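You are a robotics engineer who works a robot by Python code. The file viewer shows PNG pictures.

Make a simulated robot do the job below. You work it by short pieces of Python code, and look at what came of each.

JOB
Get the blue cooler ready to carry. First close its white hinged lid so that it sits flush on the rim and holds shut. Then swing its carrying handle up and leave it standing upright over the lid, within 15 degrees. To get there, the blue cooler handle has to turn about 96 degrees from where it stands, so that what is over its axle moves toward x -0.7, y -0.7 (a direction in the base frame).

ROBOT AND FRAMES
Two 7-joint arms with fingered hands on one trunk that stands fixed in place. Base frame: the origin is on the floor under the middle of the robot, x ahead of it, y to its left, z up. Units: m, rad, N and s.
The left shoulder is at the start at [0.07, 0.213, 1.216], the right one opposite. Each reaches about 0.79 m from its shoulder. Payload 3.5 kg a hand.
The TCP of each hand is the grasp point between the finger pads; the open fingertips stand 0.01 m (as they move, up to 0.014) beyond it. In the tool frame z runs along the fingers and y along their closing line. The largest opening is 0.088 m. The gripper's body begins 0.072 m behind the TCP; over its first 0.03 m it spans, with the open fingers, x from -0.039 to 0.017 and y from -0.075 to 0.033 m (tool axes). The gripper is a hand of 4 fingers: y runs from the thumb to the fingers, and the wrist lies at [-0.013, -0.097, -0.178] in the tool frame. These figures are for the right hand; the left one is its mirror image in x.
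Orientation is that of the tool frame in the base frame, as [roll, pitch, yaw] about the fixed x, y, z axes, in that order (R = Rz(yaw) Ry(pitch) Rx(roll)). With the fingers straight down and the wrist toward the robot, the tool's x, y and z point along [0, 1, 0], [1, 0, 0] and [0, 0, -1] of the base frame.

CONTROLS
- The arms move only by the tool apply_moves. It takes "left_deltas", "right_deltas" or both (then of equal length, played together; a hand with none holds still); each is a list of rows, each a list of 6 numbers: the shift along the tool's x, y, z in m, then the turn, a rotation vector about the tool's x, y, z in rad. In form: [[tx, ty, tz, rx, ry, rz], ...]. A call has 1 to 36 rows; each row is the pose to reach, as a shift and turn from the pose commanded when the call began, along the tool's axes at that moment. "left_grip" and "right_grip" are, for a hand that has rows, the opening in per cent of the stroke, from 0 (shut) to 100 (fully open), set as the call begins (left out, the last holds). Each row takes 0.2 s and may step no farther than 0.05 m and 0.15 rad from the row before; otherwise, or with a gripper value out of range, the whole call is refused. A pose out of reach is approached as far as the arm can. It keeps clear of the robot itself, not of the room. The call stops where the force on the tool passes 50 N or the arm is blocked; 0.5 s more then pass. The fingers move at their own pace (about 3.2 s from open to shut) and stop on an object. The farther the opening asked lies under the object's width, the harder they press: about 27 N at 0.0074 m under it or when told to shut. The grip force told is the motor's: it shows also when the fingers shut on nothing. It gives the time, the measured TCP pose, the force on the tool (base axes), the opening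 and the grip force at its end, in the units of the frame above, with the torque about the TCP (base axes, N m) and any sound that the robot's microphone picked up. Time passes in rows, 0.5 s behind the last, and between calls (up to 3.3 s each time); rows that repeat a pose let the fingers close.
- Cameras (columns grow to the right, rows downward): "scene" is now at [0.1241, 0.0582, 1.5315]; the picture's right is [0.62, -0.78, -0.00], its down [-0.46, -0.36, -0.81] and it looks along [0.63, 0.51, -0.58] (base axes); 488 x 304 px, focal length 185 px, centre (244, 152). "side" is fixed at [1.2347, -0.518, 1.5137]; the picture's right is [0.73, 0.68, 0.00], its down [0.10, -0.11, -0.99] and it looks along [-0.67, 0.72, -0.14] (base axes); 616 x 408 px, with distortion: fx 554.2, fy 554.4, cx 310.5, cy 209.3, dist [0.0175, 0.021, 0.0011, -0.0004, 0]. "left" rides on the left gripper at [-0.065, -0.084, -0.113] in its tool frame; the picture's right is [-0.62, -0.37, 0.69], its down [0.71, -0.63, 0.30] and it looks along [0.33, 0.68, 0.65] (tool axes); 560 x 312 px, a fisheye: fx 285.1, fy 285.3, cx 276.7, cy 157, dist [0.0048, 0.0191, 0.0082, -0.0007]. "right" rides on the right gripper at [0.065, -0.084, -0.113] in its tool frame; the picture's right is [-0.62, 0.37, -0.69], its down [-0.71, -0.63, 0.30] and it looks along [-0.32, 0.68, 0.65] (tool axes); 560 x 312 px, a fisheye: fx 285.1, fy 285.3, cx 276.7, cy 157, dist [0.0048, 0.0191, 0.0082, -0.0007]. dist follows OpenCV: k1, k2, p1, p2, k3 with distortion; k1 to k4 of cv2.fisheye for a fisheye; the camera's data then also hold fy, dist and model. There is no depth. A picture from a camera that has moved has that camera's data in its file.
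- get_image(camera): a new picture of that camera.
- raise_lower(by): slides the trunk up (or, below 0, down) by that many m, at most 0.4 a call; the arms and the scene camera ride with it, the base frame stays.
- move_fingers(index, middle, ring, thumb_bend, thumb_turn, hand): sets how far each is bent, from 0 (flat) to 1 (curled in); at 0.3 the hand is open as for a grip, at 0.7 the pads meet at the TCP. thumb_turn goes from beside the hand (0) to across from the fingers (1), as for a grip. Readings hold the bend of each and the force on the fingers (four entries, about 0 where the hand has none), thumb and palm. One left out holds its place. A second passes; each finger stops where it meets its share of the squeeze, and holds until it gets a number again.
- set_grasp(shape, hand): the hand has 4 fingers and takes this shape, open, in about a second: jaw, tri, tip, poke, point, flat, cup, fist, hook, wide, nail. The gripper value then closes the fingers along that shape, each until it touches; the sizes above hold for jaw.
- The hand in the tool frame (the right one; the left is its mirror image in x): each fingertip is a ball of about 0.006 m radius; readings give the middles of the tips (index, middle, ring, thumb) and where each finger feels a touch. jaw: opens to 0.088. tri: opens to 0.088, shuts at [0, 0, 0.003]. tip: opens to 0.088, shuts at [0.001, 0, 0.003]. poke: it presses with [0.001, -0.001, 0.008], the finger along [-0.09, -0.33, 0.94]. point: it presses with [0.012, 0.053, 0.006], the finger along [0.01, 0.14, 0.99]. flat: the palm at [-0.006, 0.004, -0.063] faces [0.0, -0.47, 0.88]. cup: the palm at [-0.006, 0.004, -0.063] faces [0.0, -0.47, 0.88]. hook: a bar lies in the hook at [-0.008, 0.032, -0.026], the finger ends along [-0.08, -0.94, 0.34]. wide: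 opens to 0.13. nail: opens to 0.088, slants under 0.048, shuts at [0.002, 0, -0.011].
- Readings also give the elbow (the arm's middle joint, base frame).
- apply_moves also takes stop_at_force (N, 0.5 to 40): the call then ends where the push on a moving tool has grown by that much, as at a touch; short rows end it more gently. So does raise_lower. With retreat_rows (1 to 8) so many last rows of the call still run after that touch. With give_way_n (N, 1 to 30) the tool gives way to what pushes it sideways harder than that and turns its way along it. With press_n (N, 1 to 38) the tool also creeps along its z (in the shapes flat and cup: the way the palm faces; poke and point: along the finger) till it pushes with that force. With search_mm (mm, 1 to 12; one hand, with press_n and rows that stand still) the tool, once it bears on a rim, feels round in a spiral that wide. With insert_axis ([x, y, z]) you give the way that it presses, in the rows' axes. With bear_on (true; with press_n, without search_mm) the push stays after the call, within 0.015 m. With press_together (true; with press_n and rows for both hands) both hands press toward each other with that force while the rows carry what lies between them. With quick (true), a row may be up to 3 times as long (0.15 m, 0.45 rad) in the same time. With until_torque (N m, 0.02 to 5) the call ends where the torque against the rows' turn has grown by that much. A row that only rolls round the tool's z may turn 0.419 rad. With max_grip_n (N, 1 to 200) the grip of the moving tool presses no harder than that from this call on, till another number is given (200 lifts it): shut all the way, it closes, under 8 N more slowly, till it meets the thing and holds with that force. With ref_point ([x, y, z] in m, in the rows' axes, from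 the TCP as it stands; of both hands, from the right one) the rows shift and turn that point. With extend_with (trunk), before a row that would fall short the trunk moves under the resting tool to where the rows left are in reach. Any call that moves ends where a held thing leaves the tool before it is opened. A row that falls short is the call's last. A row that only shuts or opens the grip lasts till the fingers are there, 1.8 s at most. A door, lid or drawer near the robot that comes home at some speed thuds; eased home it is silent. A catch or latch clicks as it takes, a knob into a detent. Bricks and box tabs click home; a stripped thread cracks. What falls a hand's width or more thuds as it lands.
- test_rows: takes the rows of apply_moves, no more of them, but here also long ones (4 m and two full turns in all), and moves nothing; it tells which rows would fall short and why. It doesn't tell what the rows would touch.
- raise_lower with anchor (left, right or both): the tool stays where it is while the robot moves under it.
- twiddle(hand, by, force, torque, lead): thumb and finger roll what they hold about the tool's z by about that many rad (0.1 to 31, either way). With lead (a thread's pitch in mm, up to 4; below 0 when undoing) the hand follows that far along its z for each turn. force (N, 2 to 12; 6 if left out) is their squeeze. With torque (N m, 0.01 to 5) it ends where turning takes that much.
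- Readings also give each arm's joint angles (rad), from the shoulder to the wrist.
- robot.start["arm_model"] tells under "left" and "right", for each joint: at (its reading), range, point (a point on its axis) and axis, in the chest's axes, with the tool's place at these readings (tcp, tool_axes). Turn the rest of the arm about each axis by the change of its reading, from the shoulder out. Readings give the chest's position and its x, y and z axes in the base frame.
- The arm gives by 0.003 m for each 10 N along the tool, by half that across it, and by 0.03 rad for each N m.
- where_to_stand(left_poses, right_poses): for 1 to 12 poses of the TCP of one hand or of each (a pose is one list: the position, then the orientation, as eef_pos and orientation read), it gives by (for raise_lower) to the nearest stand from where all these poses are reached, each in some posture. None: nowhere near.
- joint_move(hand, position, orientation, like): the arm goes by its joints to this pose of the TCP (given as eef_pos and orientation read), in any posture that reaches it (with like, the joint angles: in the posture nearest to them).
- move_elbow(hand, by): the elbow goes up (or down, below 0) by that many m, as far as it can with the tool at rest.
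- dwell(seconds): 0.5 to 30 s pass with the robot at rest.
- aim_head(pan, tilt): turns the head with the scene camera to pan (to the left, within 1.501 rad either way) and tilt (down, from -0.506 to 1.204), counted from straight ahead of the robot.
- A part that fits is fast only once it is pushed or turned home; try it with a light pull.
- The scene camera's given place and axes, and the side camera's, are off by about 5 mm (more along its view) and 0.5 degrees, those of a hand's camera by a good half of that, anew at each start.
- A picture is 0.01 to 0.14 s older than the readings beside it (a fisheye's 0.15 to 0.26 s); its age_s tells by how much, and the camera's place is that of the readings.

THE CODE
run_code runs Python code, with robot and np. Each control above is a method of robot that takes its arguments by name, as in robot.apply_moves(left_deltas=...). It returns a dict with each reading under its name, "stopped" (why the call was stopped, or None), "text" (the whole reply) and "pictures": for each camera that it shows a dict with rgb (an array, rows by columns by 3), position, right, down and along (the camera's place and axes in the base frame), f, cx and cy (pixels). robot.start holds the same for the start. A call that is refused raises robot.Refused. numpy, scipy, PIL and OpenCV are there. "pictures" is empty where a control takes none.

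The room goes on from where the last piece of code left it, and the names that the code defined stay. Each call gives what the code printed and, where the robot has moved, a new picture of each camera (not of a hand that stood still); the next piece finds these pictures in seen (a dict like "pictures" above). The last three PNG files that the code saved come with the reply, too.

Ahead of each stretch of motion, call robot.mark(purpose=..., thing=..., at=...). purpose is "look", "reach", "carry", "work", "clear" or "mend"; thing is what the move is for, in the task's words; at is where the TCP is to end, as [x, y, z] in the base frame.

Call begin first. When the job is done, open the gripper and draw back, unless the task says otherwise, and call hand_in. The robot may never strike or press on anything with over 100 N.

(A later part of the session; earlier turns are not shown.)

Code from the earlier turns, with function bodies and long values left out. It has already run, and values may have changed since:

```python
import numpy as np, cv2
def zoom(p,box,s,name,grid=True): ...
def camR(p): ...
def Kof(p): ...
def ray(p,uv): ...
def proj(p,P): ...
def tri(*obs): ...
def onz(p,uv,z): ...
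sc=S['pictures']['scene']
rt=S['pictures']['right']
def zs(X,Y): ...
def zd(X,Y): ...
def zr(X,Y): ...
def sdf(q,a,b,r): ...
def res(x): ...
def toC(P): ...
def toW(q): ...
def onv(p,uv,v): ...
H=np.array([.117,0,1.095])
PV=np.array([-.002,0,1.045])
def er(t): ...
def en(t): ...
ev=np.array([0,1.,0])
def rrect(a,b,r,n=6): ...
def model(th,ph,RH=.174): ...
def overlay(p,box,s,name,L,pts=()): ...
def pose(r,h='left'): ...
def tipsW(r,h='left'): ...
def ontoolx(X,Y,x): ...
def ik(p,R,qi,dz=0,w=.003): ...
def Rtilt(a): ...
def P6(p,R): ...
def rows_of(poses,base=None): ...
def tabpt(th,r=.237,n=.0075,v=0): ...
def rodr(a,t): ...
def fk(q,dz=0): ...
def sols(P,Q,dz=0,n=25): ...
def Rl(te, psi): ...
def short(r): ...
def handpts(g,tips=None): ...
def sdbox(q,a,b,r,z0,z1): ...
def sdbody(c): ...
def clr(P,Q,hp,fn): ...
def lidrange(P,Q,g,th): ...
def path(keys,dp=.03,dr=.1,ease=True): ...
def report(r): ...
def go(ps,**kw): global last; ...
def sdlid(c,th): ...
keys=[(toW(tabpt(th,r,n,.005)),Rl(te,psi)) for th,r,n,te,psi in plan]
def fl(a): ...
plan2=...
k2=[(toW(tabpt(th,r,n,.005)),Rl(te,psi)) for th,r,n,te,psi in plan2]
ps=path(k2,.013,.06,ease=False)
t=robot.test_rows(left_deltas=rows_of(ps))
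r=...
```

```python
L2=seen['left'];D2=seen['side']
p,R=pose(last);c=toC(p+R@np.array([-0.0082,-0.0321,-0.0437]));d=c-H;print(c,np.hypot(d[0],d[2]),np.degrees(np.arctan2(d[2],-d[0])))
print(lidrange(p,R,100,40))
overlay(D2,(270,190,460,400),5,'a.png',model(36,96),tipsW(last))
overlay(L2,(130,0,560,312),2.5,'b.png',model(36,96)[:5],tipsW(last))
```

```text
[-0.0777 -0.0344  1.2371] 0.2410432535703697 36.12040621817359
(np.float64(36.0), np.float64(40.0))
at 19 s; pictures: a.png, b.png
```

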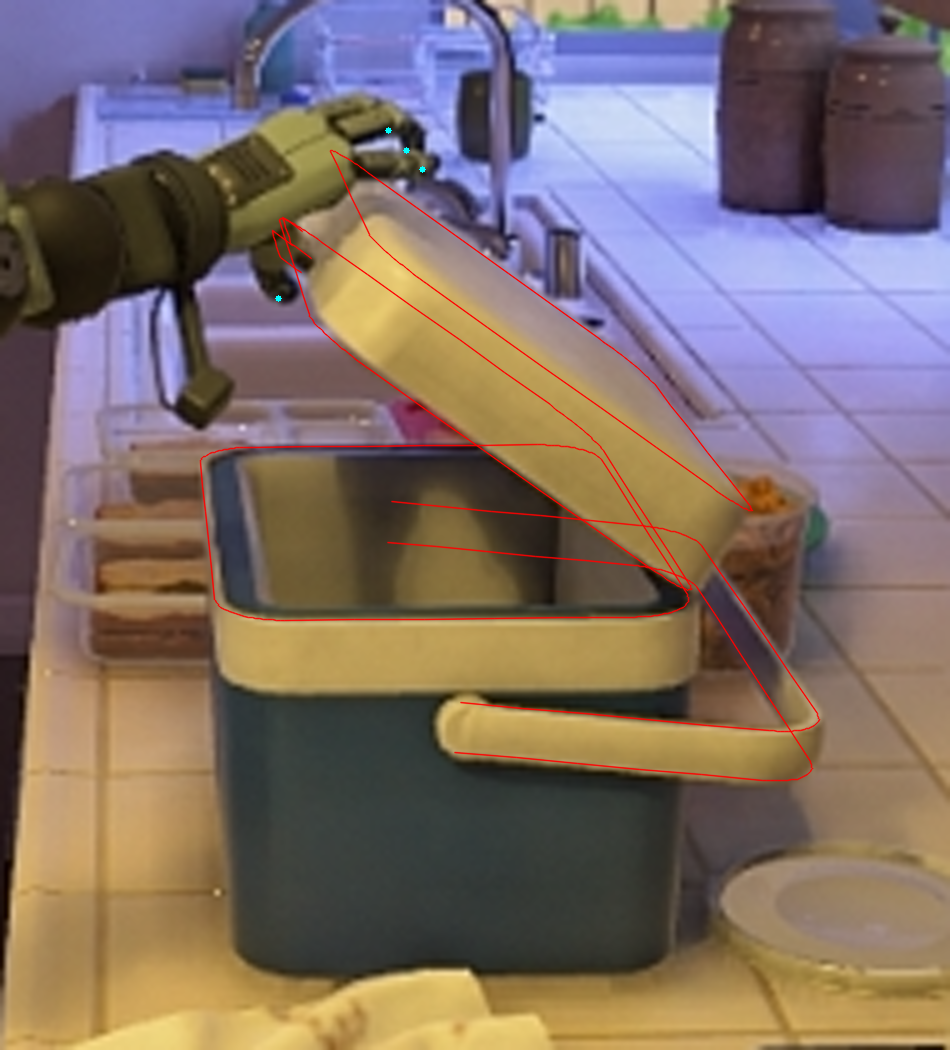

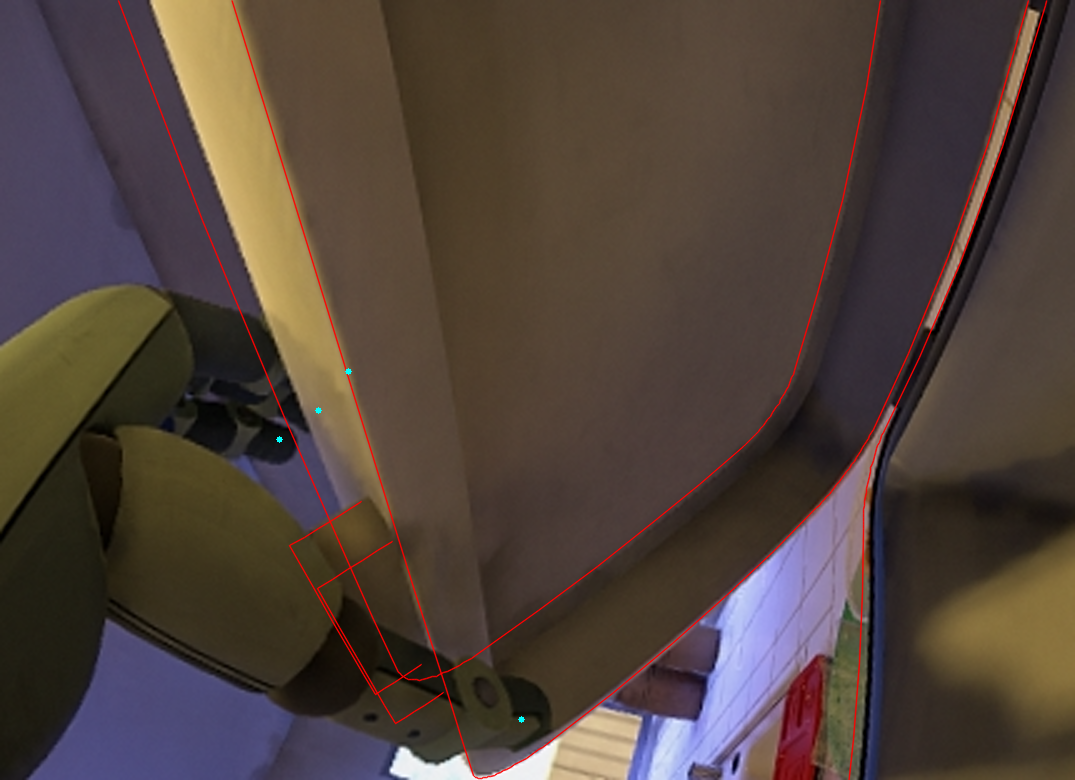

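```python
tt=np.array([-0.0007,-0.0497,0.001])
def sdlid(c,th):
    q=np.c_[(c-H)@er(th),c[:,1],(c-H)@en(th)]
    outer=np.maximum(sdbox(q-[.1175,0,0],.110-.007,.147-.007,.023,-.02,.046-.007)-.007,-q[:,2]);inner=sdbox(q-[.1175,0,0],.094,.131,.02,-.1,.034)
    return np.minimum(np.maximum(outer,-inner),sdbox(q-[.2335,0,0],.007,.035,.002,.003,.012))
print('now',toC(tipsW(last))[3])
def arc(a,r): return H+er(a)*r+ev*.008
plan3=[(arc(24,.225),39,54),(arc(17,.226),33,54),(arc(10,.228),27,54),([-.116,.008,1.115],24,54),([-.1215,.008,1.102],22,54),([-.1225,.008,1.094],22,54),([-.1228,.008,1.086],22,54)]
k3=[]
for tp,te,psi in plan3:
    Q=Rl(te,psi);P=toW(tp)-Q@tt;k3.append((P,Q));a=np.degrees(np.arctan2(tp[2]-H[2],H[0]-tp[0]))
    hp=handpts(100);lo=a+10
    while lo>-3 and clr(P,Q,hp,lambda c:sdlid(c,lo))['t']>0: lo-=.25
    print(np.array(tp),round(lo,1),clr(P,Q,hp,sdbody),clr(P,Q,hp,lambda c:sdlid(c,lo)))
print(short(robot.test_rows(left_deltas=rows_of(k3))))
```

```text
now [-0.0755  0.0063  1.2102]
[-0.0885  0.008   1.1865] 29.0 {'i': 0.1608, 'm': 0.169, 'r': 0.1769, 't': 0.0873, 'palm': 0.1207, 'wrist': 0.1167, 'cam': 0.0508} {'i': 0.0137, 'm': 0.0223, 'r': 0.0276, 't': -0.0002, 'palm': 0.011, 'wrist': 0.0552, 'cam': 0.0364}
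[-0.0991  0.008   1.1611] 21.8 {'i': 0.1412, 'm': 0.1483, 'r': 0.1551, 't': 0.0618, 'palm': 0.0951, 'wrist': 0.0933, 'cam': 0.026} {'i': 0.0143, 'm': 0.023, 'r': 0.0283, 't': -0.0007, 'palm': 0.011, 'wrist': 0.0562, 'cam': 0.035}
[-0.1075  0.008   1.1346] 14.5 {'i': 0.1158, 'm': 0.1256, 'r': 0.1312, 't': 0.0353, 'palm': 0.0705, 'wrist': 0.0745, 'cam': 0.0095} {'i': 0.0153, 'm': 0.0239, 'r': 0.0292, 't': -0.0004, 'palm': 0.0119, 'wrist': 0.0582, 'cam': 0.0336}
[-0.116  0.008  1.115] 8.4 {'i': 0.0964, 'm': 0.1067, 'r': 0.112, 't': 0.0159, 'palm': 0.0559, 'wrist': 0.0692, 'cam': 0.0141} {'i': 0.0192, 'm': 0.0275, 'r': 0.0331, 't': 0.0, 'palm': 0.0159, 'wrist': 0.0639, 'cam': 0.0286}
[-0.1215  0.008   1.102 ] 3.9 {'i': 0.084, 'm': 0.0942, 'r': 0.0995, 't': 0.0062, 'palm': 0.0485, 'wrist': 0.0691, 'cam': 0.0184} {'i': 0.0241, 'm': 0.0321, 'r': 0.0379, 't': -0.0003, 'palm': 0.0203, 'wrist': 0.0683, 'cam': 0.0249}
[-0.1225  0.008   1.094 ] 1.8 {'i': 0.0762, 'm': 0.0863, 'r': 0.0916, 't': 0.0036, 'palm': 0.0437, 'wrist': 0.068, 'cam': 0.0194} {'i': 0.0242, 'm': 0.0324, 'r': 0.038, 't': -0.0006, 'palm': 0.0197, 'wrist': 0.0687, 'cam': 0.026}
[-0.1228  0.008   1.086 ] -0.1 {'i': 0.0683, 'm': 0.0783, 'r': 0.0836, 't': 0.0039, 'palm': 0.039, 'wrist': 0.0669, 'cam': 0.0197} {'i': 0.0233, 'm': 0.0316, 'r': 0.0372, 't': -0.0005, 'palm': 0.0184, 'wrist': 0.0685, 'cam': 0.027}
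every row is in reach
at 21 s; pictures: scene, side
```

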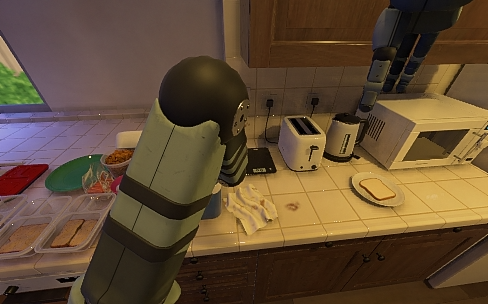

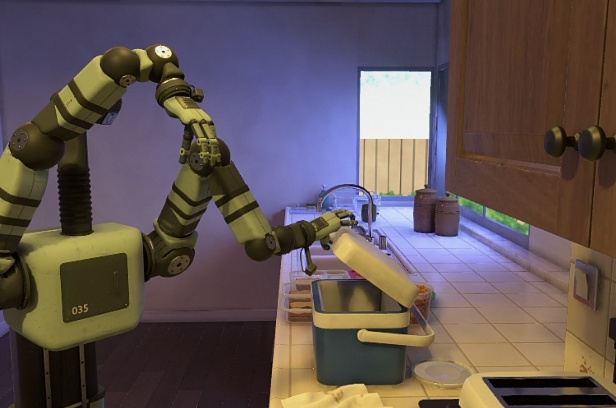

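```python
plan3=[(arc(24,.225),39,54),(arc(17,.226),34,54),(arc(10,.228),29,53.5),([-.116,.008,1.115],25,53.5)]
k3=[(toW(tp)-Rl(te,psi)@tt,Rl(te,psi)) for tp,te,psi in plan3]
ps=path(k3,.012,.06,ease=False);t=robot.test_rows(left_deltas=rows_of(ps));print(len(ps),short(t))
if 'every row' in t['text']:
    robot.mark(purpose='work',thing='white hinged lid',at=fl(k3[-1][0]))
    r=go(ps,stop_at_force=10)
```

```text
9 every row is in reach
stopped None t 28.1 tcpC [-0.0969  0.0082  1.1593] err [-0.0009  0.0006 -0.0012] 0.005 F(uvz) [-1.4149  0.1339 -1.4   ]
tipsC [[-0.0713  0.0068  1.2017]
 [-0.0807  0.0164  1.2068]
 [-0.0922  0.0213  1.2125]
 [-0.1147  0.0086  1.1171]]
time_s: 28.1
left_eef_pos: [0.3026, 0.5084, 1.1593]
left_orientation: [1.839, -0.346, -3.05]
left_contact_force: [-1.1, -0.9, -1.4]
left_ft_torque: [0.06, 0.02, -0.01]
left_width: 0.0778
left_grip_force: 0.2
left_shape: jaw
left_bend: [0.3, 0.3, 0.3, 0.38, 0.97]
left_finger forces: [0.1, 0.1, 0.0, 0.0, 2.2, 0.1]
left_fingertips: [[-0.0051, 0.0492, 0.0022], [0.0092, 0.0499, 0.0036], [0.0224, 0.0502, -0.0002], [-0.0012, -0.0457, 0.0012]]
left_touch: [-, -, -, [-0.0047, -0.0397, -0.0241]]
left_joint angles: [1.897, -0.323, -0.41, 2.414, 1.398, -0.044, 1.646]
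left_elbow: [0.3487, 0.1291, 1.2813]
left joints allow a turn about the tool's z of: [0.175, -2.269]
trunk travel left (down, up): [-0.779, 0.061]
chest position: [0.0028, 0.002, 1.2155]
chest axes: [[1.0, 0.0, -0.0024], [0.0, 1.0, -0.0009], [0.0024, 0.0009, 1.0]]
head pan, tilt: [0.674, 0.623]
at 28 s; pictures: scene, left, side
```

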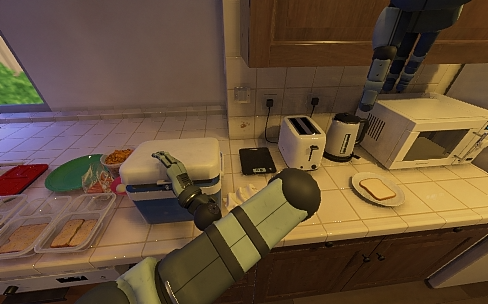

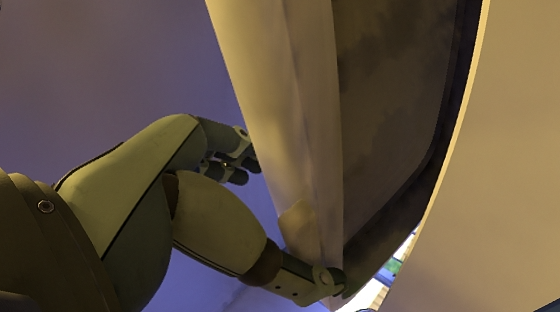

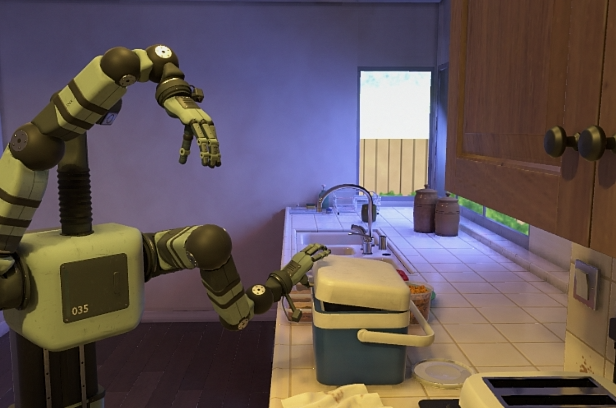

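```python
L3=seen['left'];D3=seen['side']
p,R=pose(last);c=toC(p+R@np.array([-0.0047,-0.0397,-0.0241]));d=c-H;print(c,np.hypot(d[0],d[2]),np.degrees(np.arctan2(d[2],-d[0])))
print('cam',toC(L3['position']))
for uv in [(489,0),(466,110),(437,200),(405,265)]: print(toC(onz(L3,uv,1.092)))
overlay(D3,(270,220,460,400),5,'a.png',model(8,96),tipsW(last))
overlay(L3,(130,0,560,312),2.5,'b.png',model(8,96)[:5],tipsW(last))
```

```text
[-0.1233 -0.0138  1.1277] 0.2425420399245611 7.748811380601064
cam [-0.1462 -0.121   1.0888]
[-0.1099 -0.1118  1.092 ]
[-0.1066 -0.0935  1.092 ]
[-0.0964 -0.056   1.092 ]
[-0.0984 -0.0126  1.092 ]
at 28 s; pictures: a.png, b.png
```

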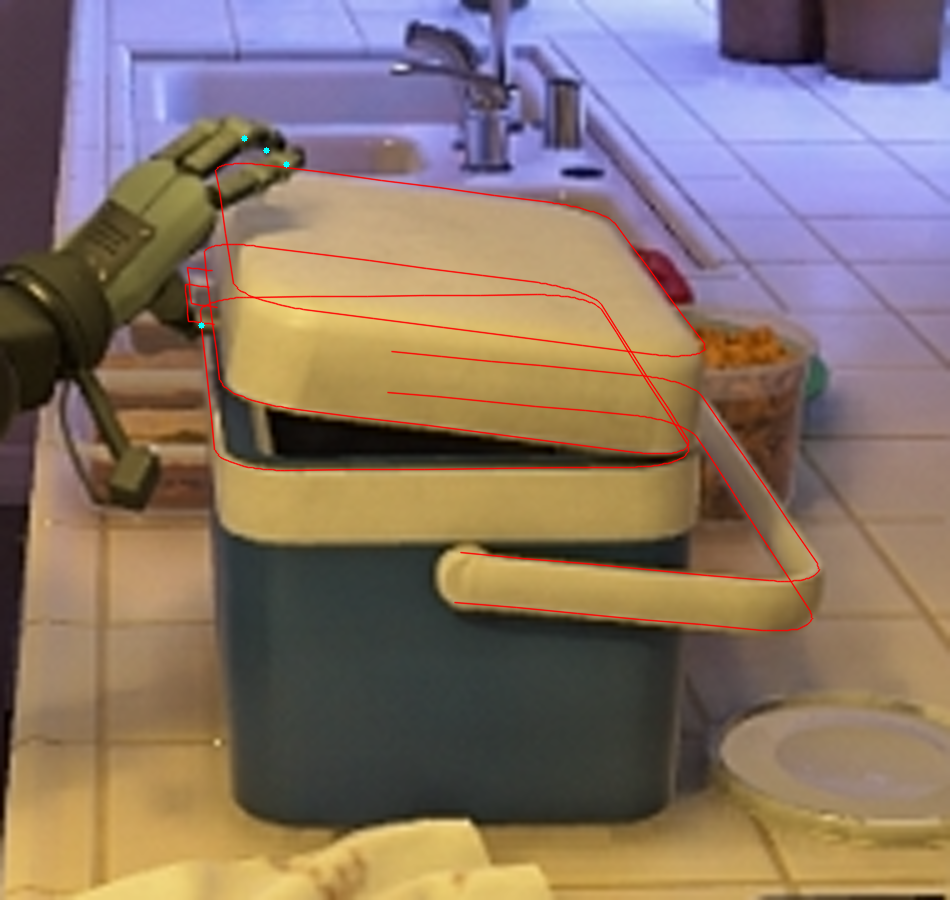

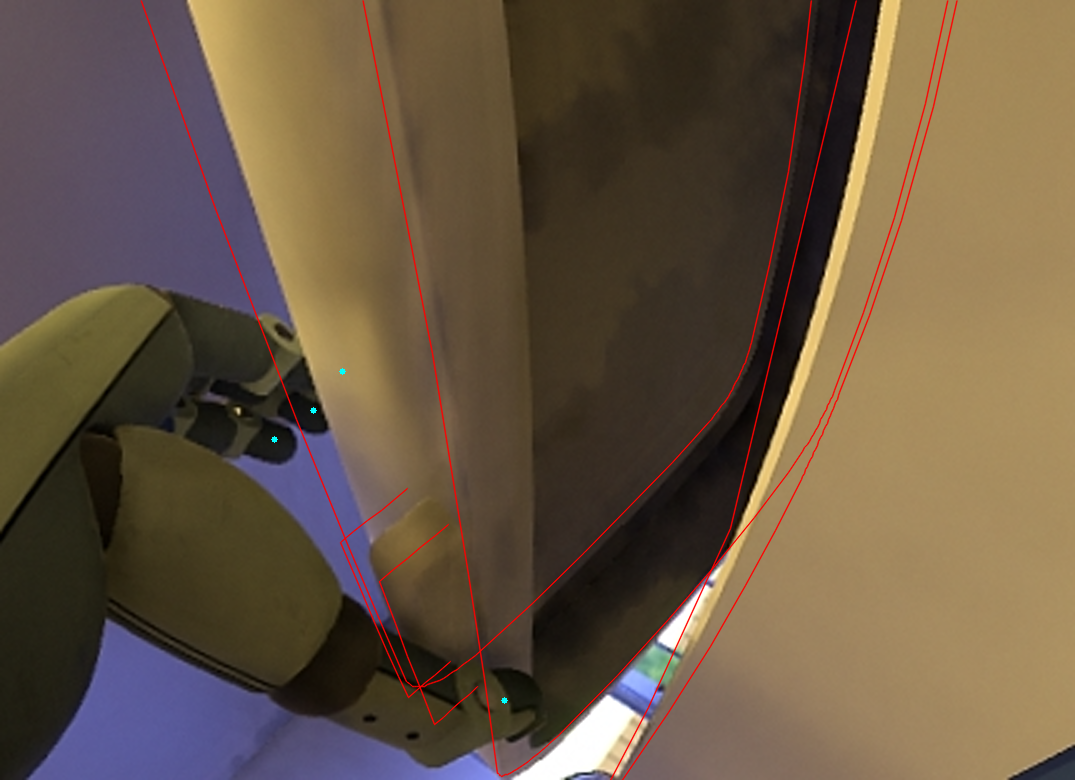

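```python
plan4=[([-.1205,.008,1.104],23.5,53.5),([-.1218,.008,1.094],23,53.5),([-.1222,.008,1.080],23,53.5)]
k4=[(toW(tp)-Rl(te,psi)@tt,Rl(te,psi)) for tp,te,psi in plan4]
ps=path(k4,.004,.06,ease=False);t=robot.test_rows(left_deltas=rows_of(ps));print(len(ps),short(t))
if 'every row' in t['text']:
    robot.mark(purpose='work',thing='white hinged lid',at=fl(k4[-1][0]))
    r=go(ps,stop_at_force=7)
```

```text
9 every row is in reach
stopped None t 33.7 tcpC [-0.1049  0.0081  1.1258] err [-0.0011  0.0005 -0.0004] 0.003 F(uvz) [-0.9907  0.1362 -0.1   ]
tipsC [[-0.0806  0.0068  1.1689]
 [-0.0902  0.0164  1.1738]
 [-0.1019  0.0212  1.1791]
 [-0.1242  0.009   1.0799]]
time_s: 33.7
left_eef_pos: [0.297, 0.5027, 1.1258]
left_orientation: [1.819, -0.322, -3.038]
left_contact_force: [-0.8, -0.6, -0.1]
left_ft_torque: [0.01, 0.01, 0.03]
left_width: 0.0862
left_grip_force: 0.0
left_shape: jaw
left_bend: [0.3, 0.3, 0.3, 0.32, 0.97]
left_finger forces: [0.0, 0.1, 0.1, 0.0, 0.2, 0.0]
left_fingertips: [[-0.0051, 0.0492, 0.0022], [0.0092, 0.0499, 0.0036], [0.0224, 0.0502, -0.0002], [0.0003, -0.0498, 0.0009]]
left_joint angles: [1.745, -0.367, -0.424, 2.37, 1.356, -0.143, 1.749]
left_elbow: [0.3509, 0.1182, 1.2393]
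left joints allow a turn about the tool's z of: [0.349, -2.094]
trunk travel left (down, up): [-0.779, 0.061]
chest position: [0.0037, 0.0016, 1.2145]
chest axes: [[1.0, 0.0, -0.0025], [0.0, 1.0, -0.0009], [0.0025, 0.0009, 1.0]]
head pan, tilt: [0.674, 0.623]
heard: click
at 34 s; pictures: scene, left, side
```

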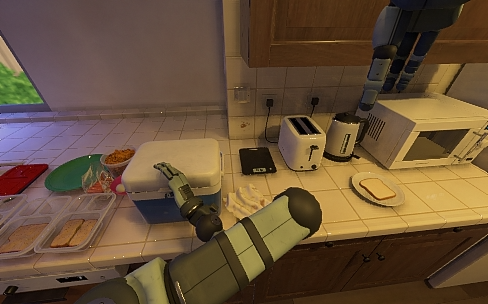

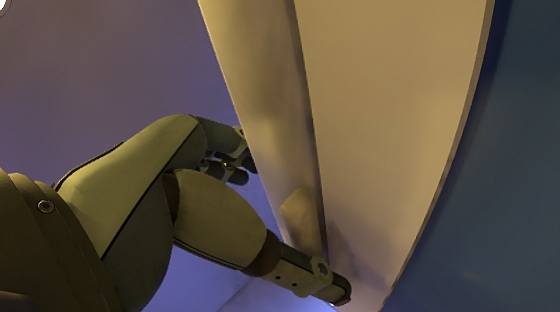

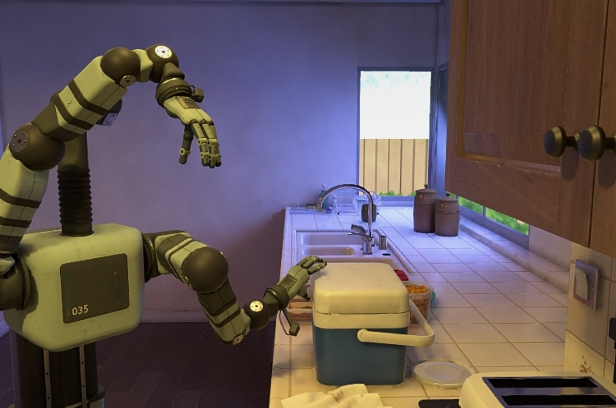

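```python
L4=seen['left'];D4=seen['side'];S4=seen['scene']
zoom(D4,(280,240,450,400),6,'a.png')
overlay(L4,(130,0,560,312),2.5,'b.png',model(0,96)[:5],tipsW(last))
zoom(S4,(105,120,255,235),6,'c.png')
```

```text
at 34 s; pictures: a.png, b.png, c.png
```

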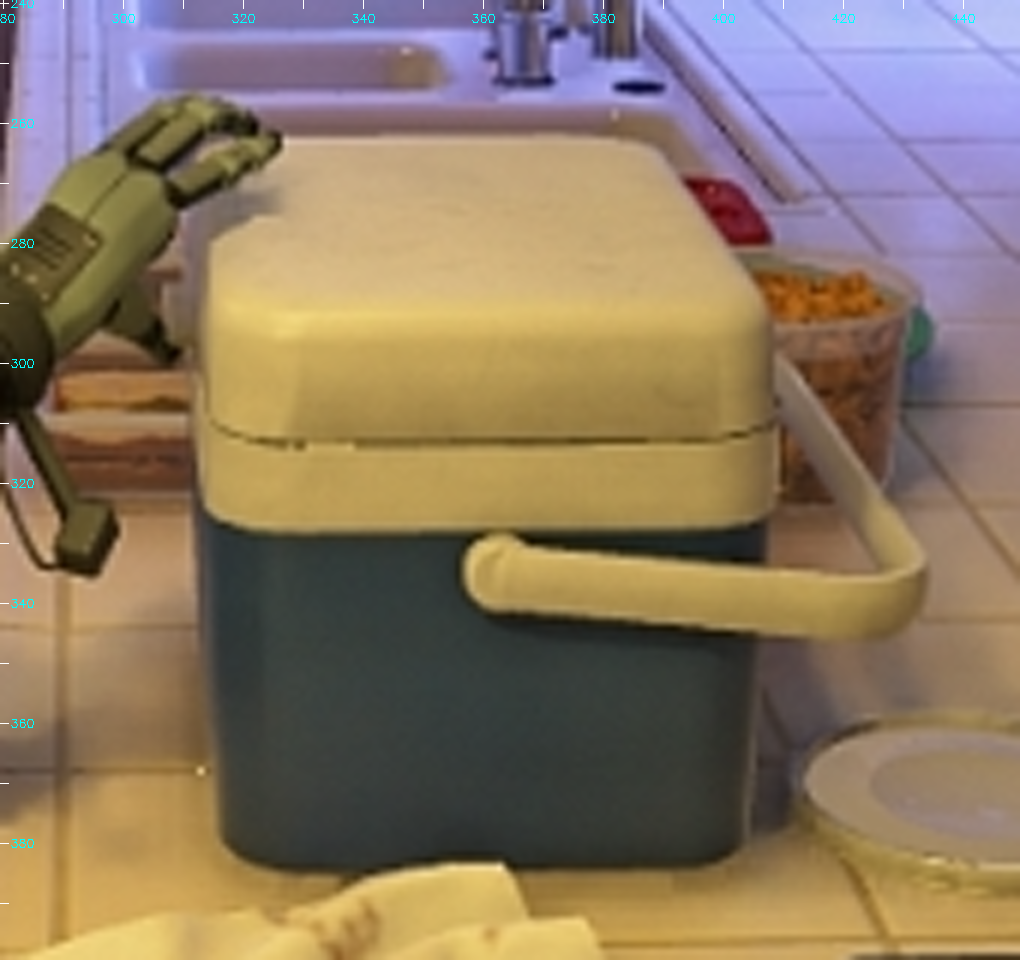

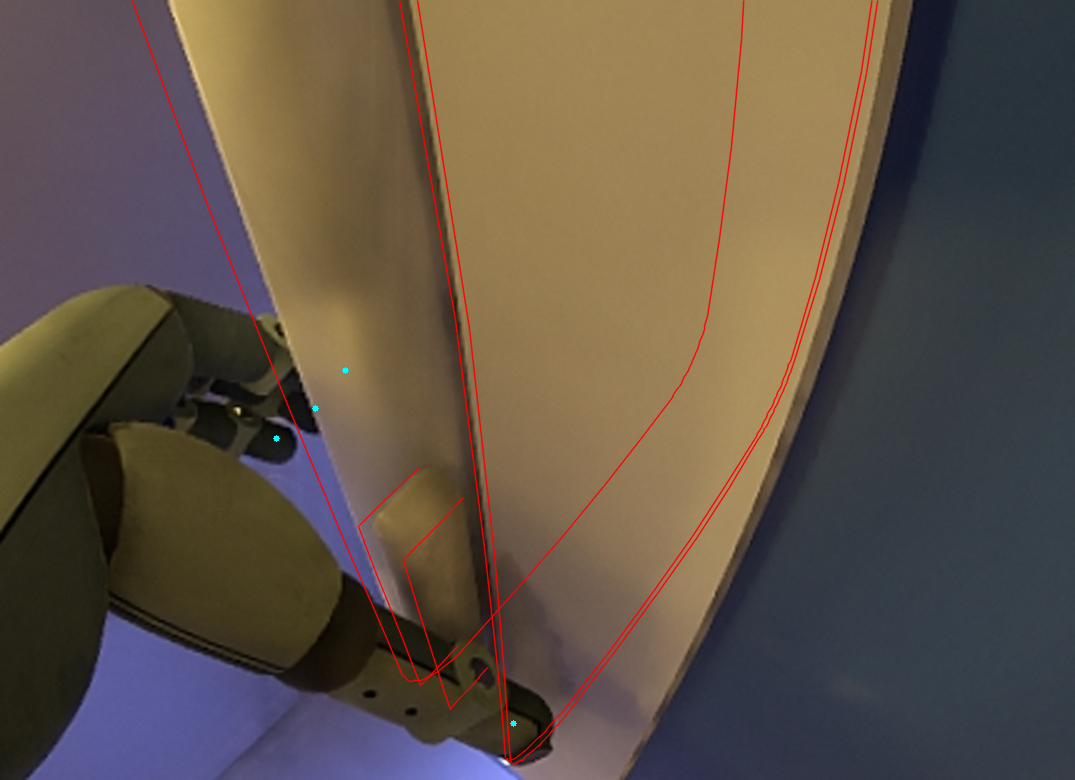

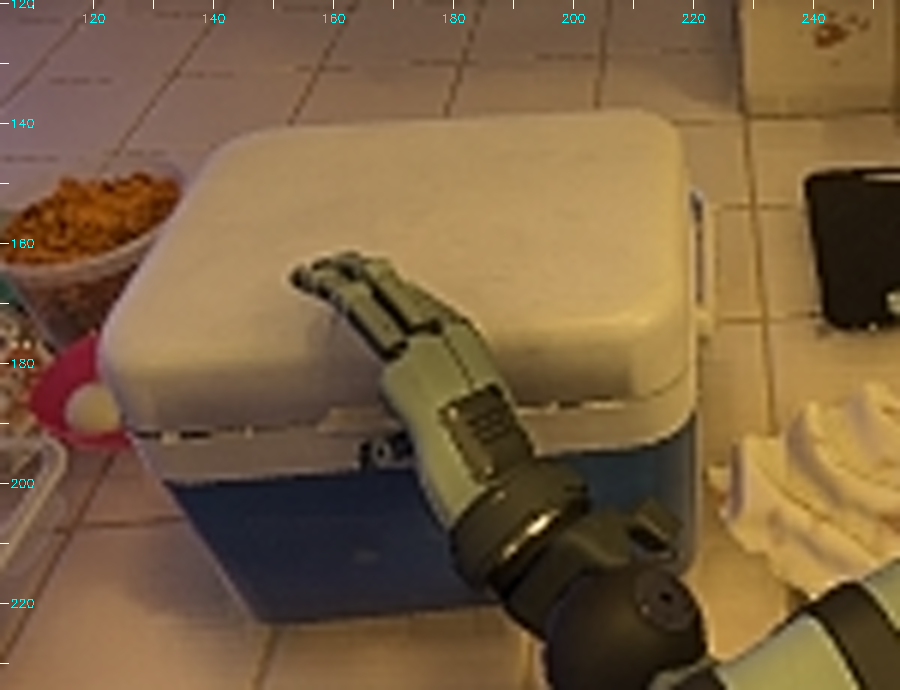

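```python
rt2=robot.get_image(camera='right')['pictures']['right']
overlay(rt2,(0,0,70,100),10,'a.png',model(0,96))
zoom(rt2,(0,0,70,100),10,'b.png')
overlay(S4,(200,135,240,190),18,'c.png',model(0,96)[5:])
for n,q,z in [('arm top a',(108,270),1.051),('arm top b',(140,180),1.047),('arm top c',(168,95),1.043),('corner',(163,45),1.041),('corner2',(135,10),1.04),('arm bot',(135,260),1.025),('arm bot',(185,100),1.019),('band',(100,185),1.093),('band bot',(100,215),1.06)]:
    print(n,toC(onz(rt,zr(*q),z)))
for n,uv,z in [('toaster TL',(283,119),1.09),('toaster FL',(298,138),1.09),('toaster base',(291,169),.905),('scale',(240,149),.92),('scale',(244,173),.92),('cloth',(250,186),.93),('cloth',(229,193),.93)]: print(n,toC(onz(sc,uv,z)))
```

```text
arm top a [ 0.0375 -0.1671  1.051 ]
arm top b [ 0.0791 -0.1674  1.047 ]
arm top c [ 0.1217 -0.1661  1.043 ]
corner [ 0.1459 -0.1575  1.041 ]
corner2 [ 0.1605 -0.1426  1.04  ]
arm bot [ 0.0627 -0.1706  1.025 ]
arm bot [ 0.1423 -0.1686  1.019 ]
band [ 0.037 -0.164  1.093]
band bot [ 0.0516 -0.1605  1.06  ]
toaster TL [ 0.3509 -0.4935  1.09  ]
toaster FL [ 0.151  -0.5073  1.09  ]
toaster base [ 0.1492 -0.502   0.905 ]
scale [ 0.3349 -0.2552  0.92  ]
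scale [ 0.1282 -0.2567  0.92  ]
cloth [ 0.0297 -0.273   0.93  ]
cloth [-0.0011 -0.1788  0.93  ]
at 34 s; pictures: a.png, b.png, c.png
```

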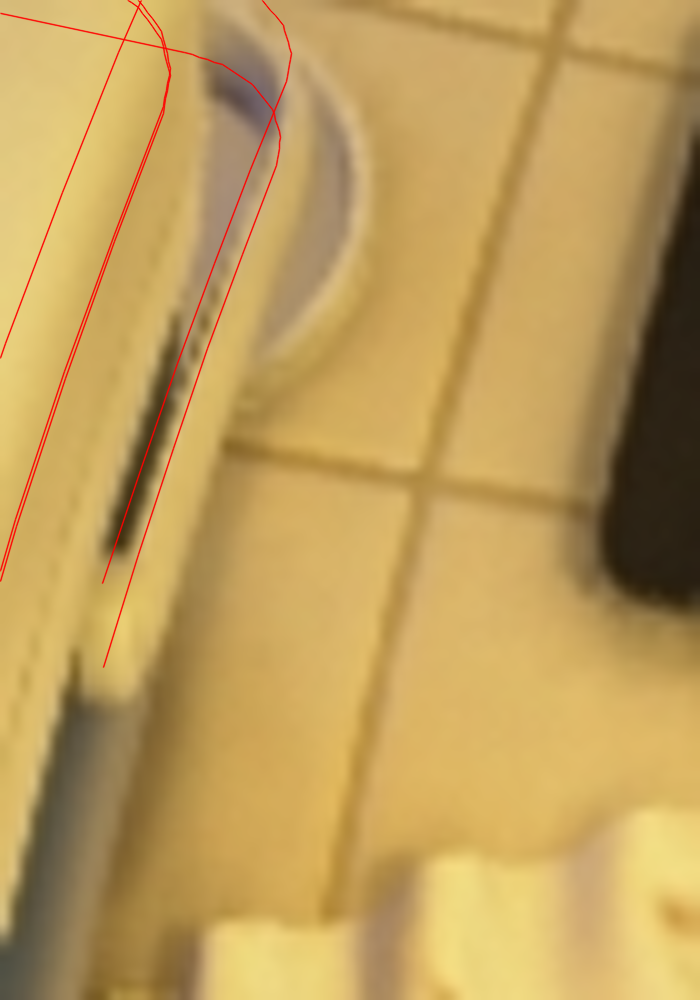

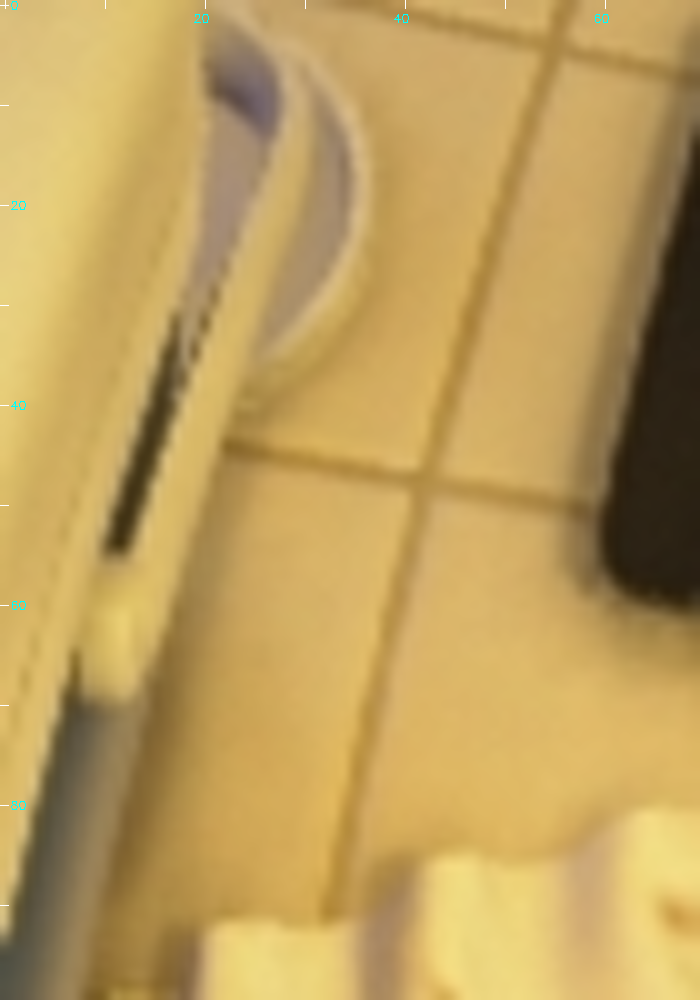

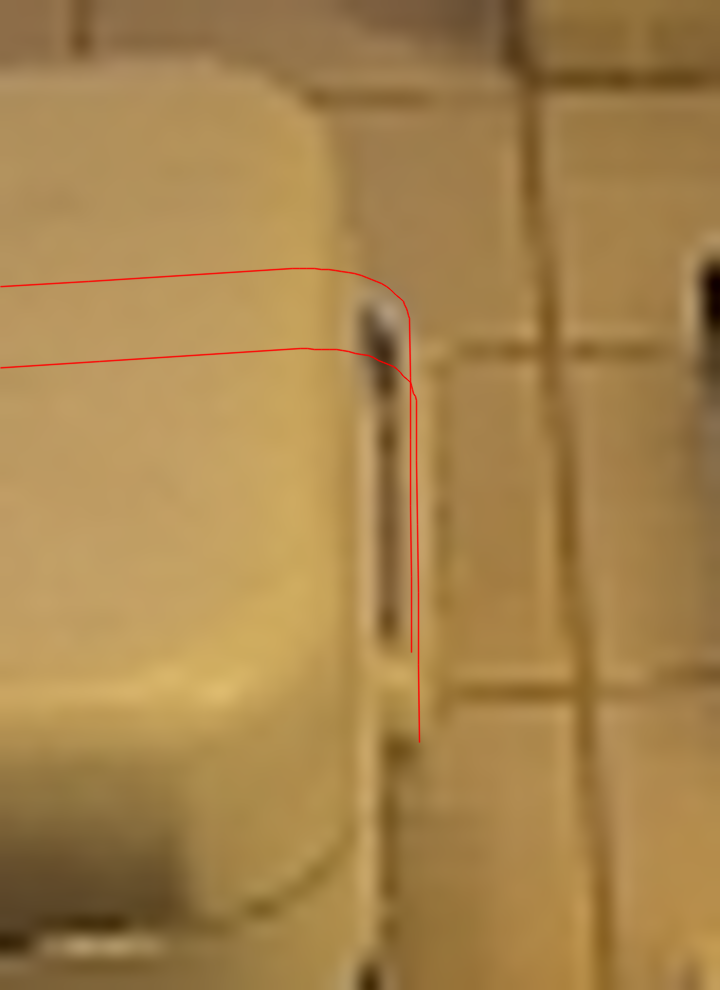

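```python
RH=.174;VH=.1625;CH=.036
def sdhandle(c,ph):
    a=(c-PV)@en(ph);w=(c-PV)@er(ph)
    d=np.c_[a-(RH-CH),np.abs(c[:,1])-(VH-CH)];s=np.linalg.norm(np.maximum(d,0),axis=1)+np.minimum(d.max(1),0)-CH
    e=np.c_[np.abs(s),np.maximum(np.abs(w)-.008,0),np.maximum(-a-.01,0)];return np.linalg.norm(e,axis=1)-.0045
def sdcool(c): return np.minimum(sdbody(c),sdbox(c,.110-.008,.147-.008,.022,1.0,1.141-.008)-.008)
def sdtable(c): return c[:,2]-.945
def Rh(te,psi,gam=0): return Rl(te,psi)@rodr([1,0,0],np.radians(gam))
def hpt(ph,a,v,w=0): return PV+en(ph)*a+ev*v+er(ph)*w
qn=np.array(last['left_joint angles'])
out=[]
for te in (130,145,160,175,186):
  for psi in (100,110,120,130,140):
    for gam in (-15,0,15):
        Q=Rh(te,psi,gam);P=toW(hpt(96,.146,-.155));hp=handpts(60)
        q,e=ik(P,Q,np.array([1.5,.2,-.3,.8,1.,-.3,-2.2]))
        a=clr(P,Q,hp,sdcool);b=clr(P,Q,hp,lambda c:sdhandle(c,96));c=clr(P,Q,hp,sdtable)
        if e<.002: print(te,psi,gam,q.round(2),min(a.items(),key=lambda x:x[1]),min(b.items(),key=lambda x:x[1]),min(c.items(),key=lambda x:x[1]),toC(P+Q@[.013,-.097,-.178]).round(2))
```

```text
130 100 -15 [ 1.46  0.12 -0.63  0.35  0.77 -0.83 -1.29] ('t', 0.009) ('t', -0.0032) ('i', 0.0519) [ 0.03 -0.3   1.11]
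130 110 -15 [ 1.47  0.11 -0.37  0.38  0.99 -0.52 -1.61] ('t', 0.0102) ('t', -0.0048) ('palm', 0.0429) [ 0.01 -0.3   1.09]
130 120 -15 [ 1.56  0.13 -0.14  0.6   1.06 -0.15 -1.75] ('t', 0.0111) ('t', -0.0063) ('palm', 0.0344) [-0.   -0.29  1.07]
130 120 0 [ 1.23  0.12 -1.37  0.25  0.3  -1.12 -0.81] ('t', 0.0128) ('t', -0.0074) ('palm', 0.0235) [ 0.02 -0.32  1.03]
130 130 -15 [ 1.62  0.11 -0.17  0.82  1.02  0.02 -1.74] ('cam', 0.0089) ('t', -0.0086) ('palm', 0.027) [-0.02 -0.28  1.05]
130 130 0 [ 1.18  0.07 -1.2   0.34  0.7  -0.89 -1.21] ('t', 0.013) ('t', -0.0091) ('palm', 0.0165) [ 0.   -0.3   1.01]
130 140 -15 [ 1.64  0.09 -0.22  0.98  0.99  0.16 -1.75] ('cam', -0.011) ('t', -0.0108) ('palm', 0.0208) [-0.03 -0.26  1.04]
130 140 0 [ 1.17  0.07 -0.91  0.36  0.99 -0.54 -1.55] ('cam', 0.0069) ('t', -0.0112) ('palm', 0.0107) [-0.01 -0.28  0.99]
145 100 -15 [ 1.49  0.19 -0.8   0.26  0.31 -1.13 -1.13] ('t', 0.0144) ('t', 0.0041) ('i', 0.0486) [ 0.05 -0.3   1.14]
145 110 -15 [ 1.52  0.13 -0.52  0.38  0.76 -0.83 -1.65] ('t', 0.0157) ('t', 0.0029) ('i', 0.0472) [ 0.03 -0.3   1.12]
145 120 -15 [ 1.63  0.15 -0.14  0.58  0.98 -0.38 -1.97] ('t', 0.0155) ('t', 0.0014) ('palm', 0.0424) [ 0.01 -0.29  1.11]
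145 120 0 [ 1.32  0.1  -1.09  0.3   0.45 -1.07 -1.25] ('t', 0.0177) ('t', -0.0011) ('palm', 0.0277) [ 0.02 -0.32  1.06]
145 130 -15 [ 1.75  0.16 -0.12  0.88  0.92 -0.13 -1.96] ('cam', 0.0089) ('cam', -0.0038) ('palm', 0.0368) [-0.01 -0.28  1.1 ]
145 130 0 [ 1.34  0.06 -0.69  0.4   0.92 -0.64 -1.76] ('t', 0.0174) ('t', -0.0033) ('palm', 0.0225) [ 0.   -0.3   1.05]
145 140 -15 [ 1.81  0.14 -0.16  1.09  0.85  0.04 -1.98] ('cam', -0.011) ('cam', -0.0143) ('palm', 0.0323) [-0.02 -0.26  1.08]
145 140 0 [ 1.5   0.08 -0.29  0.69  1.05 -0.09 -1.95] ('cam', 0.0069) ('t', -0.0061) ('palm', 0.0182) [-0.02 -0.28  1.04]
145 140 15 [ 1.11  0.09 -1.39  0.33  0.62 -0.96 -1.29] ('t', 0.0179) ('t', -0.0072) ('wrist', 0.005) [-0.   -0.29  0.99]
160 110 -15 [ 1.52  0.22 -0.76  0.24  0.19 -1.19 -1.36] ('t', 0.0217) ('t', 0.0091) ('i', 0.0464) [ 0.06 -0.3   1.15]
160 120 -15 [ 1.6   0.16 -0.38  0.45  0.76 -0.83 -2.  ] ('t', 0.0213) ('t', 0.0083) ('i', 0.0457) [ 0.04 -0.29  1.14]
160 120 0 [ 1.4   0.14 -0.99  0.27  0.31 -1.15 -1.4 ] ('t', 0.0236) ('t', 0.005) ('palm', 0.0351) [ 0.04 -0.32  1.09]
160 130 -15 [ 1.78  0.19 -0.11  0.77  0.87 -0.41 -2.2 ] ('cam', 0.0109) ('t', 0.0073) ('i', 0.0451) [ 0.02 -0.28  1.13]
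160 130 0 [ 1.48  0.08 -0.49  0.46  0.9  -0.65 -2.04] ('t', 0.0218) ('t', 0.003) ('palm', 0.032) [ 0.01 -0.3   1.09]
160 130 15 [ 1.25  0.1  -1.26  0.28  0.38 -1.11 -1.36] ('t', 0.024) ('t', 0.0005) ('palm', 0.0174) [ 0.02 -0.31  1.03]
160 140 -15 [ 1.9   0.2  -0.12  1.04  0.77 -0.2  -2.22] ('cam', -0.0071) ('t', 0.0056) ('i', 0.0447) [-0.   -0.26  1.13]
160 140 0 [ 1.68  0.1  -0.22  0.85  0.94 -0.19 -2.13] ('cam', 0.0069) ('cam', -0.0026) ('palm', 0.0294) [-0.01 -0.28  1.08]
160 140 15 [ 1.3   0.05 -0.7   0.43  0.97 -0.55 -1.97] ('cam', 0.0196) ('t', -0.0025) ('palm', 0.0151) [-0.01 -0.29  1.03]
175 130 -15 [ 1.69  0.2  -0.32  0.51  0.68 -0.9  -2.28] ('cam', 0.0135) ('i', 0.0093) ('i', 0.0461) [ 0.05 -0.28  1.16]
175 130 0 [ 1.53  0.11 -0.57  0.45  0.69 -0.91 -2.12] ('i', 0.0255) ('t', 0.0086) ('palm', 0.0442) [ 0.03 -0.3   1.12]
175 130 15 [ 1.34  0.09 -1.01  0.34  0.49 -1.07 -1.76] ('i', 0.025) ('t', 0.0053) ('palm', 0.0272) [ 0.02 -0.31  1.07]
175 140 -15 [ 1.88  0.24 -0.13  0.84  0.73 -0.55 -2.45] ('cam', -0.0062) ('i', 0.0084) ('i', 0.0461) [ 0.03 -0.26  1.16]
175 140 0 [ 1.75  0.14 -0.21  0.82  0.85 -0.41 -2.35] ('cam', 0.0109) ('t', 0.0072) ('palm', 0.0435) [ 0.01 -0.28  1.12]
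175 140 15 [ 1.52  0.07 -0.38  0.62  0.97 -0.42 -2.27] ('cam', 0.0196) ('t', 0.0027) ('palm', 0.0266) [-0.   -0.29  1.06]
186 130 0 [ 1.53  0.17 -0.7   0.34  0.39 -1.16 -2.02] ('i', 0.0214) ('i', 0.0101) ('r', 0.0444) [ 0.05 -0.3   1.14]
186 130 15 [ 1.4   0.11 -0.94  0.33  0.4  -1.14 -1.89] ('i', 0.0203) ('t', 0.0083) ('palm', 0.0332) [ 0.03 -0.31  1.09]
186 140 -15 [ 1.78  0.24 -0.26  0.59  0.61 -0.93 -2.5 ] ('cam', 0.0065) ('i', 0.0035) ('m', 0.0467) [ 0.05 -0.26  1.18]
186 140 0 [ 1.74  0.16 -0.27  0.69  0.78 -0.67 -2.48] ('cam', 0.011) ('i', 0.0096) ('r', 0.0449) [ 0.03 -0.28  1.14]
186 140 15 [ 1.6   0.08 -0.36  0.66  0.89 -0.53 -2.4 ] ('i', 0.0163) ('t', 0.0067) ('palm', 0.0344) [ 0.01 -0.29  1.09]
at 34 s; pictures: none, as the robot has not moved
```

```python
it=np.array([-0.0051,0.0492,0.0022])
def sdall(c,ph=96): return np.minimum(np.minimum(sdcool(c),sdlid(c,0)),np.minimum(sdhandle(c,ph),sdtable(c)))
def mn(d): return min(d.items(),key=lambda x:x[1])
Qp=Rl(44,55)
kp=[(toW([-.086,.003,1.163])-Rl(32,54)@it,Rl(32,54)),(toW([-.086,0,1.153])-Qp@it,Qp),(toW([-.086,0,1.138])-Qp@it,Qp)]
Qg=Rh(168,130,-8);Pg=toW(hpt(96,.147,-.152))
kt=[(toW([-.125,-.04,1.175]),Rh(58,64)),(toW([-.09,-.14,1.19]),Rh(85,82)),(toW([-.01,-.21,1.16]),Rh(120,104,-4)),(toW([.07,-.22,1.085]),Rh(152,122,-8)),(toW(hpt(96,.122,-.192,.003)),Qg)]
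hplan=[(96,.147,-.152,168,130,-8),(80,.150,-.150,160,127,-8),(64,.152,-.149,148,123,-6),(48,.152,-.149,136,119,-4),(32,.152,-.149,122,116,-2),(16,.152,-.149,108,113,0),(0,.152,-.149,95,110,0)]
kh=[(toW(hpt(ph,a,v)),Rh(te,psi,g)) for ph,a,v,te,psi,g in hplan]
q=qn
for P,Q in kp+kt:
    q,e=ik(P,Q,q);J=fk(q)[2];print(round(e,4),q.round(2),mn(clr(P,Q,handpts(100),sdall)),toC(J[3]).round(2),toC(J[4]).round(2),toC(J[5]).round(2))
for (P,Q),h in zip(kh,hplan):
    q,e=ik(P,Q,q);J=fk(q)[2];hp=handpts(50);fa=toC(np.linspace(J[3],J[4],10))
    print(h[0],round(e,4),q.round(2),mn(clr(P,Q,hp,sdcool)),clr(P,Q,hp,lambda c:sdhandle(c,h[0])),'forearm',round(sdcool(fa).min()-.04,3),toC(J[3]).round(2),toC(J[4]).round(2))
print(short(robot.test_rows(left_deltas=rows_of(kp+kt+kh))))
```

```text
0.0 [ 1.85 -0.4  -0.36  2.45  1.3  -0.08  1.63] ('i', 0.0142) [-0.35 -0.3   1.27] [-0.32 -0.18  1.09] [-0.27 -0.13  1.1 ]
0.0 [ 2.02 -0.4  -0.29  2.51  1.21  0.    1.4 ] ('i', 0.0056) [-0.36 -0.3   1.31] [-0.33 -0.18  1.12] [-0.27 -0.14  1.13]
0.0 [ 1.96 -0.39 -0.29  2.49  1.22 -0.01  1.43] ('i', -0.0094) [-0.36 -0.3   1.3 ] [-0.33 -0.18  1.11] [-0.27 -0.14  1.11]
0.0001 [ 2.41 -0.4  -0.15  2.39  1.2  -0.17  0.68] ('i', 0.049) [-0.4  -0.26  1.4 ] [-0.31 -0.24  1.2 ] [-0.25 -0.19  1.2 ]
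0.0001 [ 2.27 -0.4  -0.18  1.76  1.32 -0.49 -0.35] ('i', 0.041) [-0.39 -0.28  1.37] [-0.25 -0.35  1.21] [-0.19 -0.31  1.22]
0.0002 [ 1.92 -0.4  -0.5   1.2   1.12 -0.69 -1.2 ] ('i', 0.0563) [-0.35 -0.3   1.29] [-0.19 -0.4   1.17] [-0.12 -0.38  1.19]
0.0001 [ 1.8  -0.23 -0.56  0.99  0.72 -0.74 -1.62] ('i', 0.0477) [-0.3  -0.28  1.26] [-0.13 -0.37  1.16] [-0.05 -0.36  1.16]
0.0 [ 1.72 -0.04 -0.6   0.81  0.48 -0.79 -1.82] ('i', 0.0341) [-0.26 -0.24  1.24] [-0.07 -0.33  1.15] [ 0.   -0.32  1.13]
96 0.0 [ 1.7   0.05 -0.61  0.78  0.44 -0.73 -1.84] ('cam', 0.0202) {'i': 0.0087, 'm': 0.0067, 'r': 0.0114, 't': 0.0049, 'palm': 0.0244, 'wrist': 0.0671, 'cam': 0.0367} forearm 0.089 [-0.24 -0.22  1.23] [-0.04 -0.29  1.14]
80 0.0 [ 1.75  0.02 -0.63  0.83  0.52 -0.69 -1.79] ('t', 0.0208) {'i': 0.007, 'm': 0.0068, 'r': 0.0119, 't': 0.0077, 'palm': 0.0245, 'wrist': 0.0751, 'cam': 0.0572} forearm 0.103 [-0.24 -0.23  1.25] [-0.05 -0.3   1.16]
64 0.0 [ 1.78 -0.05 -0.66  0.9   0.67 -0.62 -1.66] ('t', 0.0137) {'i': 0.0065, 'm': 0.0069, 'r': 0.0122, 't': 0.0082, 'palm': 0.0271, 'wrist': 0.0806, 'cam': 0.0666} forearm 0.12 [-0.26 -0.24  1.25] [-0.06 -0.31  1.17]
48 0.0 [ 1.8  -0.13 -0.66  1.    0.83 -0.55 -1.52] ('i', 0.0189) {'i': 0.0061, 'm': 0.0072, 'r': 0.0123, 't': 0.0085, 'palm': 0.0303, 'wrist': 0.0858, 'cam': 0.0763} forearm 0.137 [-0.28 -0.26  1.26] [-0.09 -0.33  1.17]
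32 0.0 [ 1.81 -0.21 -0.66  1.1   1.   -0.49 -1.33] ('i', 0.0106) {'i': 0.0063, 'm': 0.0075, 'r': 0.0123, 't': 0.0082, 'palm': 0.0321, 'wrist': 0.0886, 'cam': 0.0813} forearm 0.151 [-0.29 -0.27  1.26] [-0.11 -0.34  1.16]
16 0.0 [ 1.79 -0.28 -0.66  1.17  1.18 -0.47 -1.14] ('i', 0.0276) {'i': 0.0065, 'm': 0.0078, 'r': 0.0123, 't': 0.0079, 'palm': 0.0337, 'wrist': 0.091, 'cam': 0.0864} forearm 0.164 [-0.31 -0.28  1.26] [-0.13 -0.35  1.14]
0 0.0 [ 1.81 -0.35 -0.61  1.3   1.33 -0.45 -0.9 ] ('i', 0.0387) {'i': 0.0058, 'm': 0.008, 'r': 0.0126, 't': 0.0081, 'palm': 0.035, 'wrist': 0.0933, 'cam': 0.0939} forearm 0.174 [-0.33 -0.3   1.26] [-0.16 -0.35  1.12]
every row is in reach
at 34 s; pictures: scene, side
```

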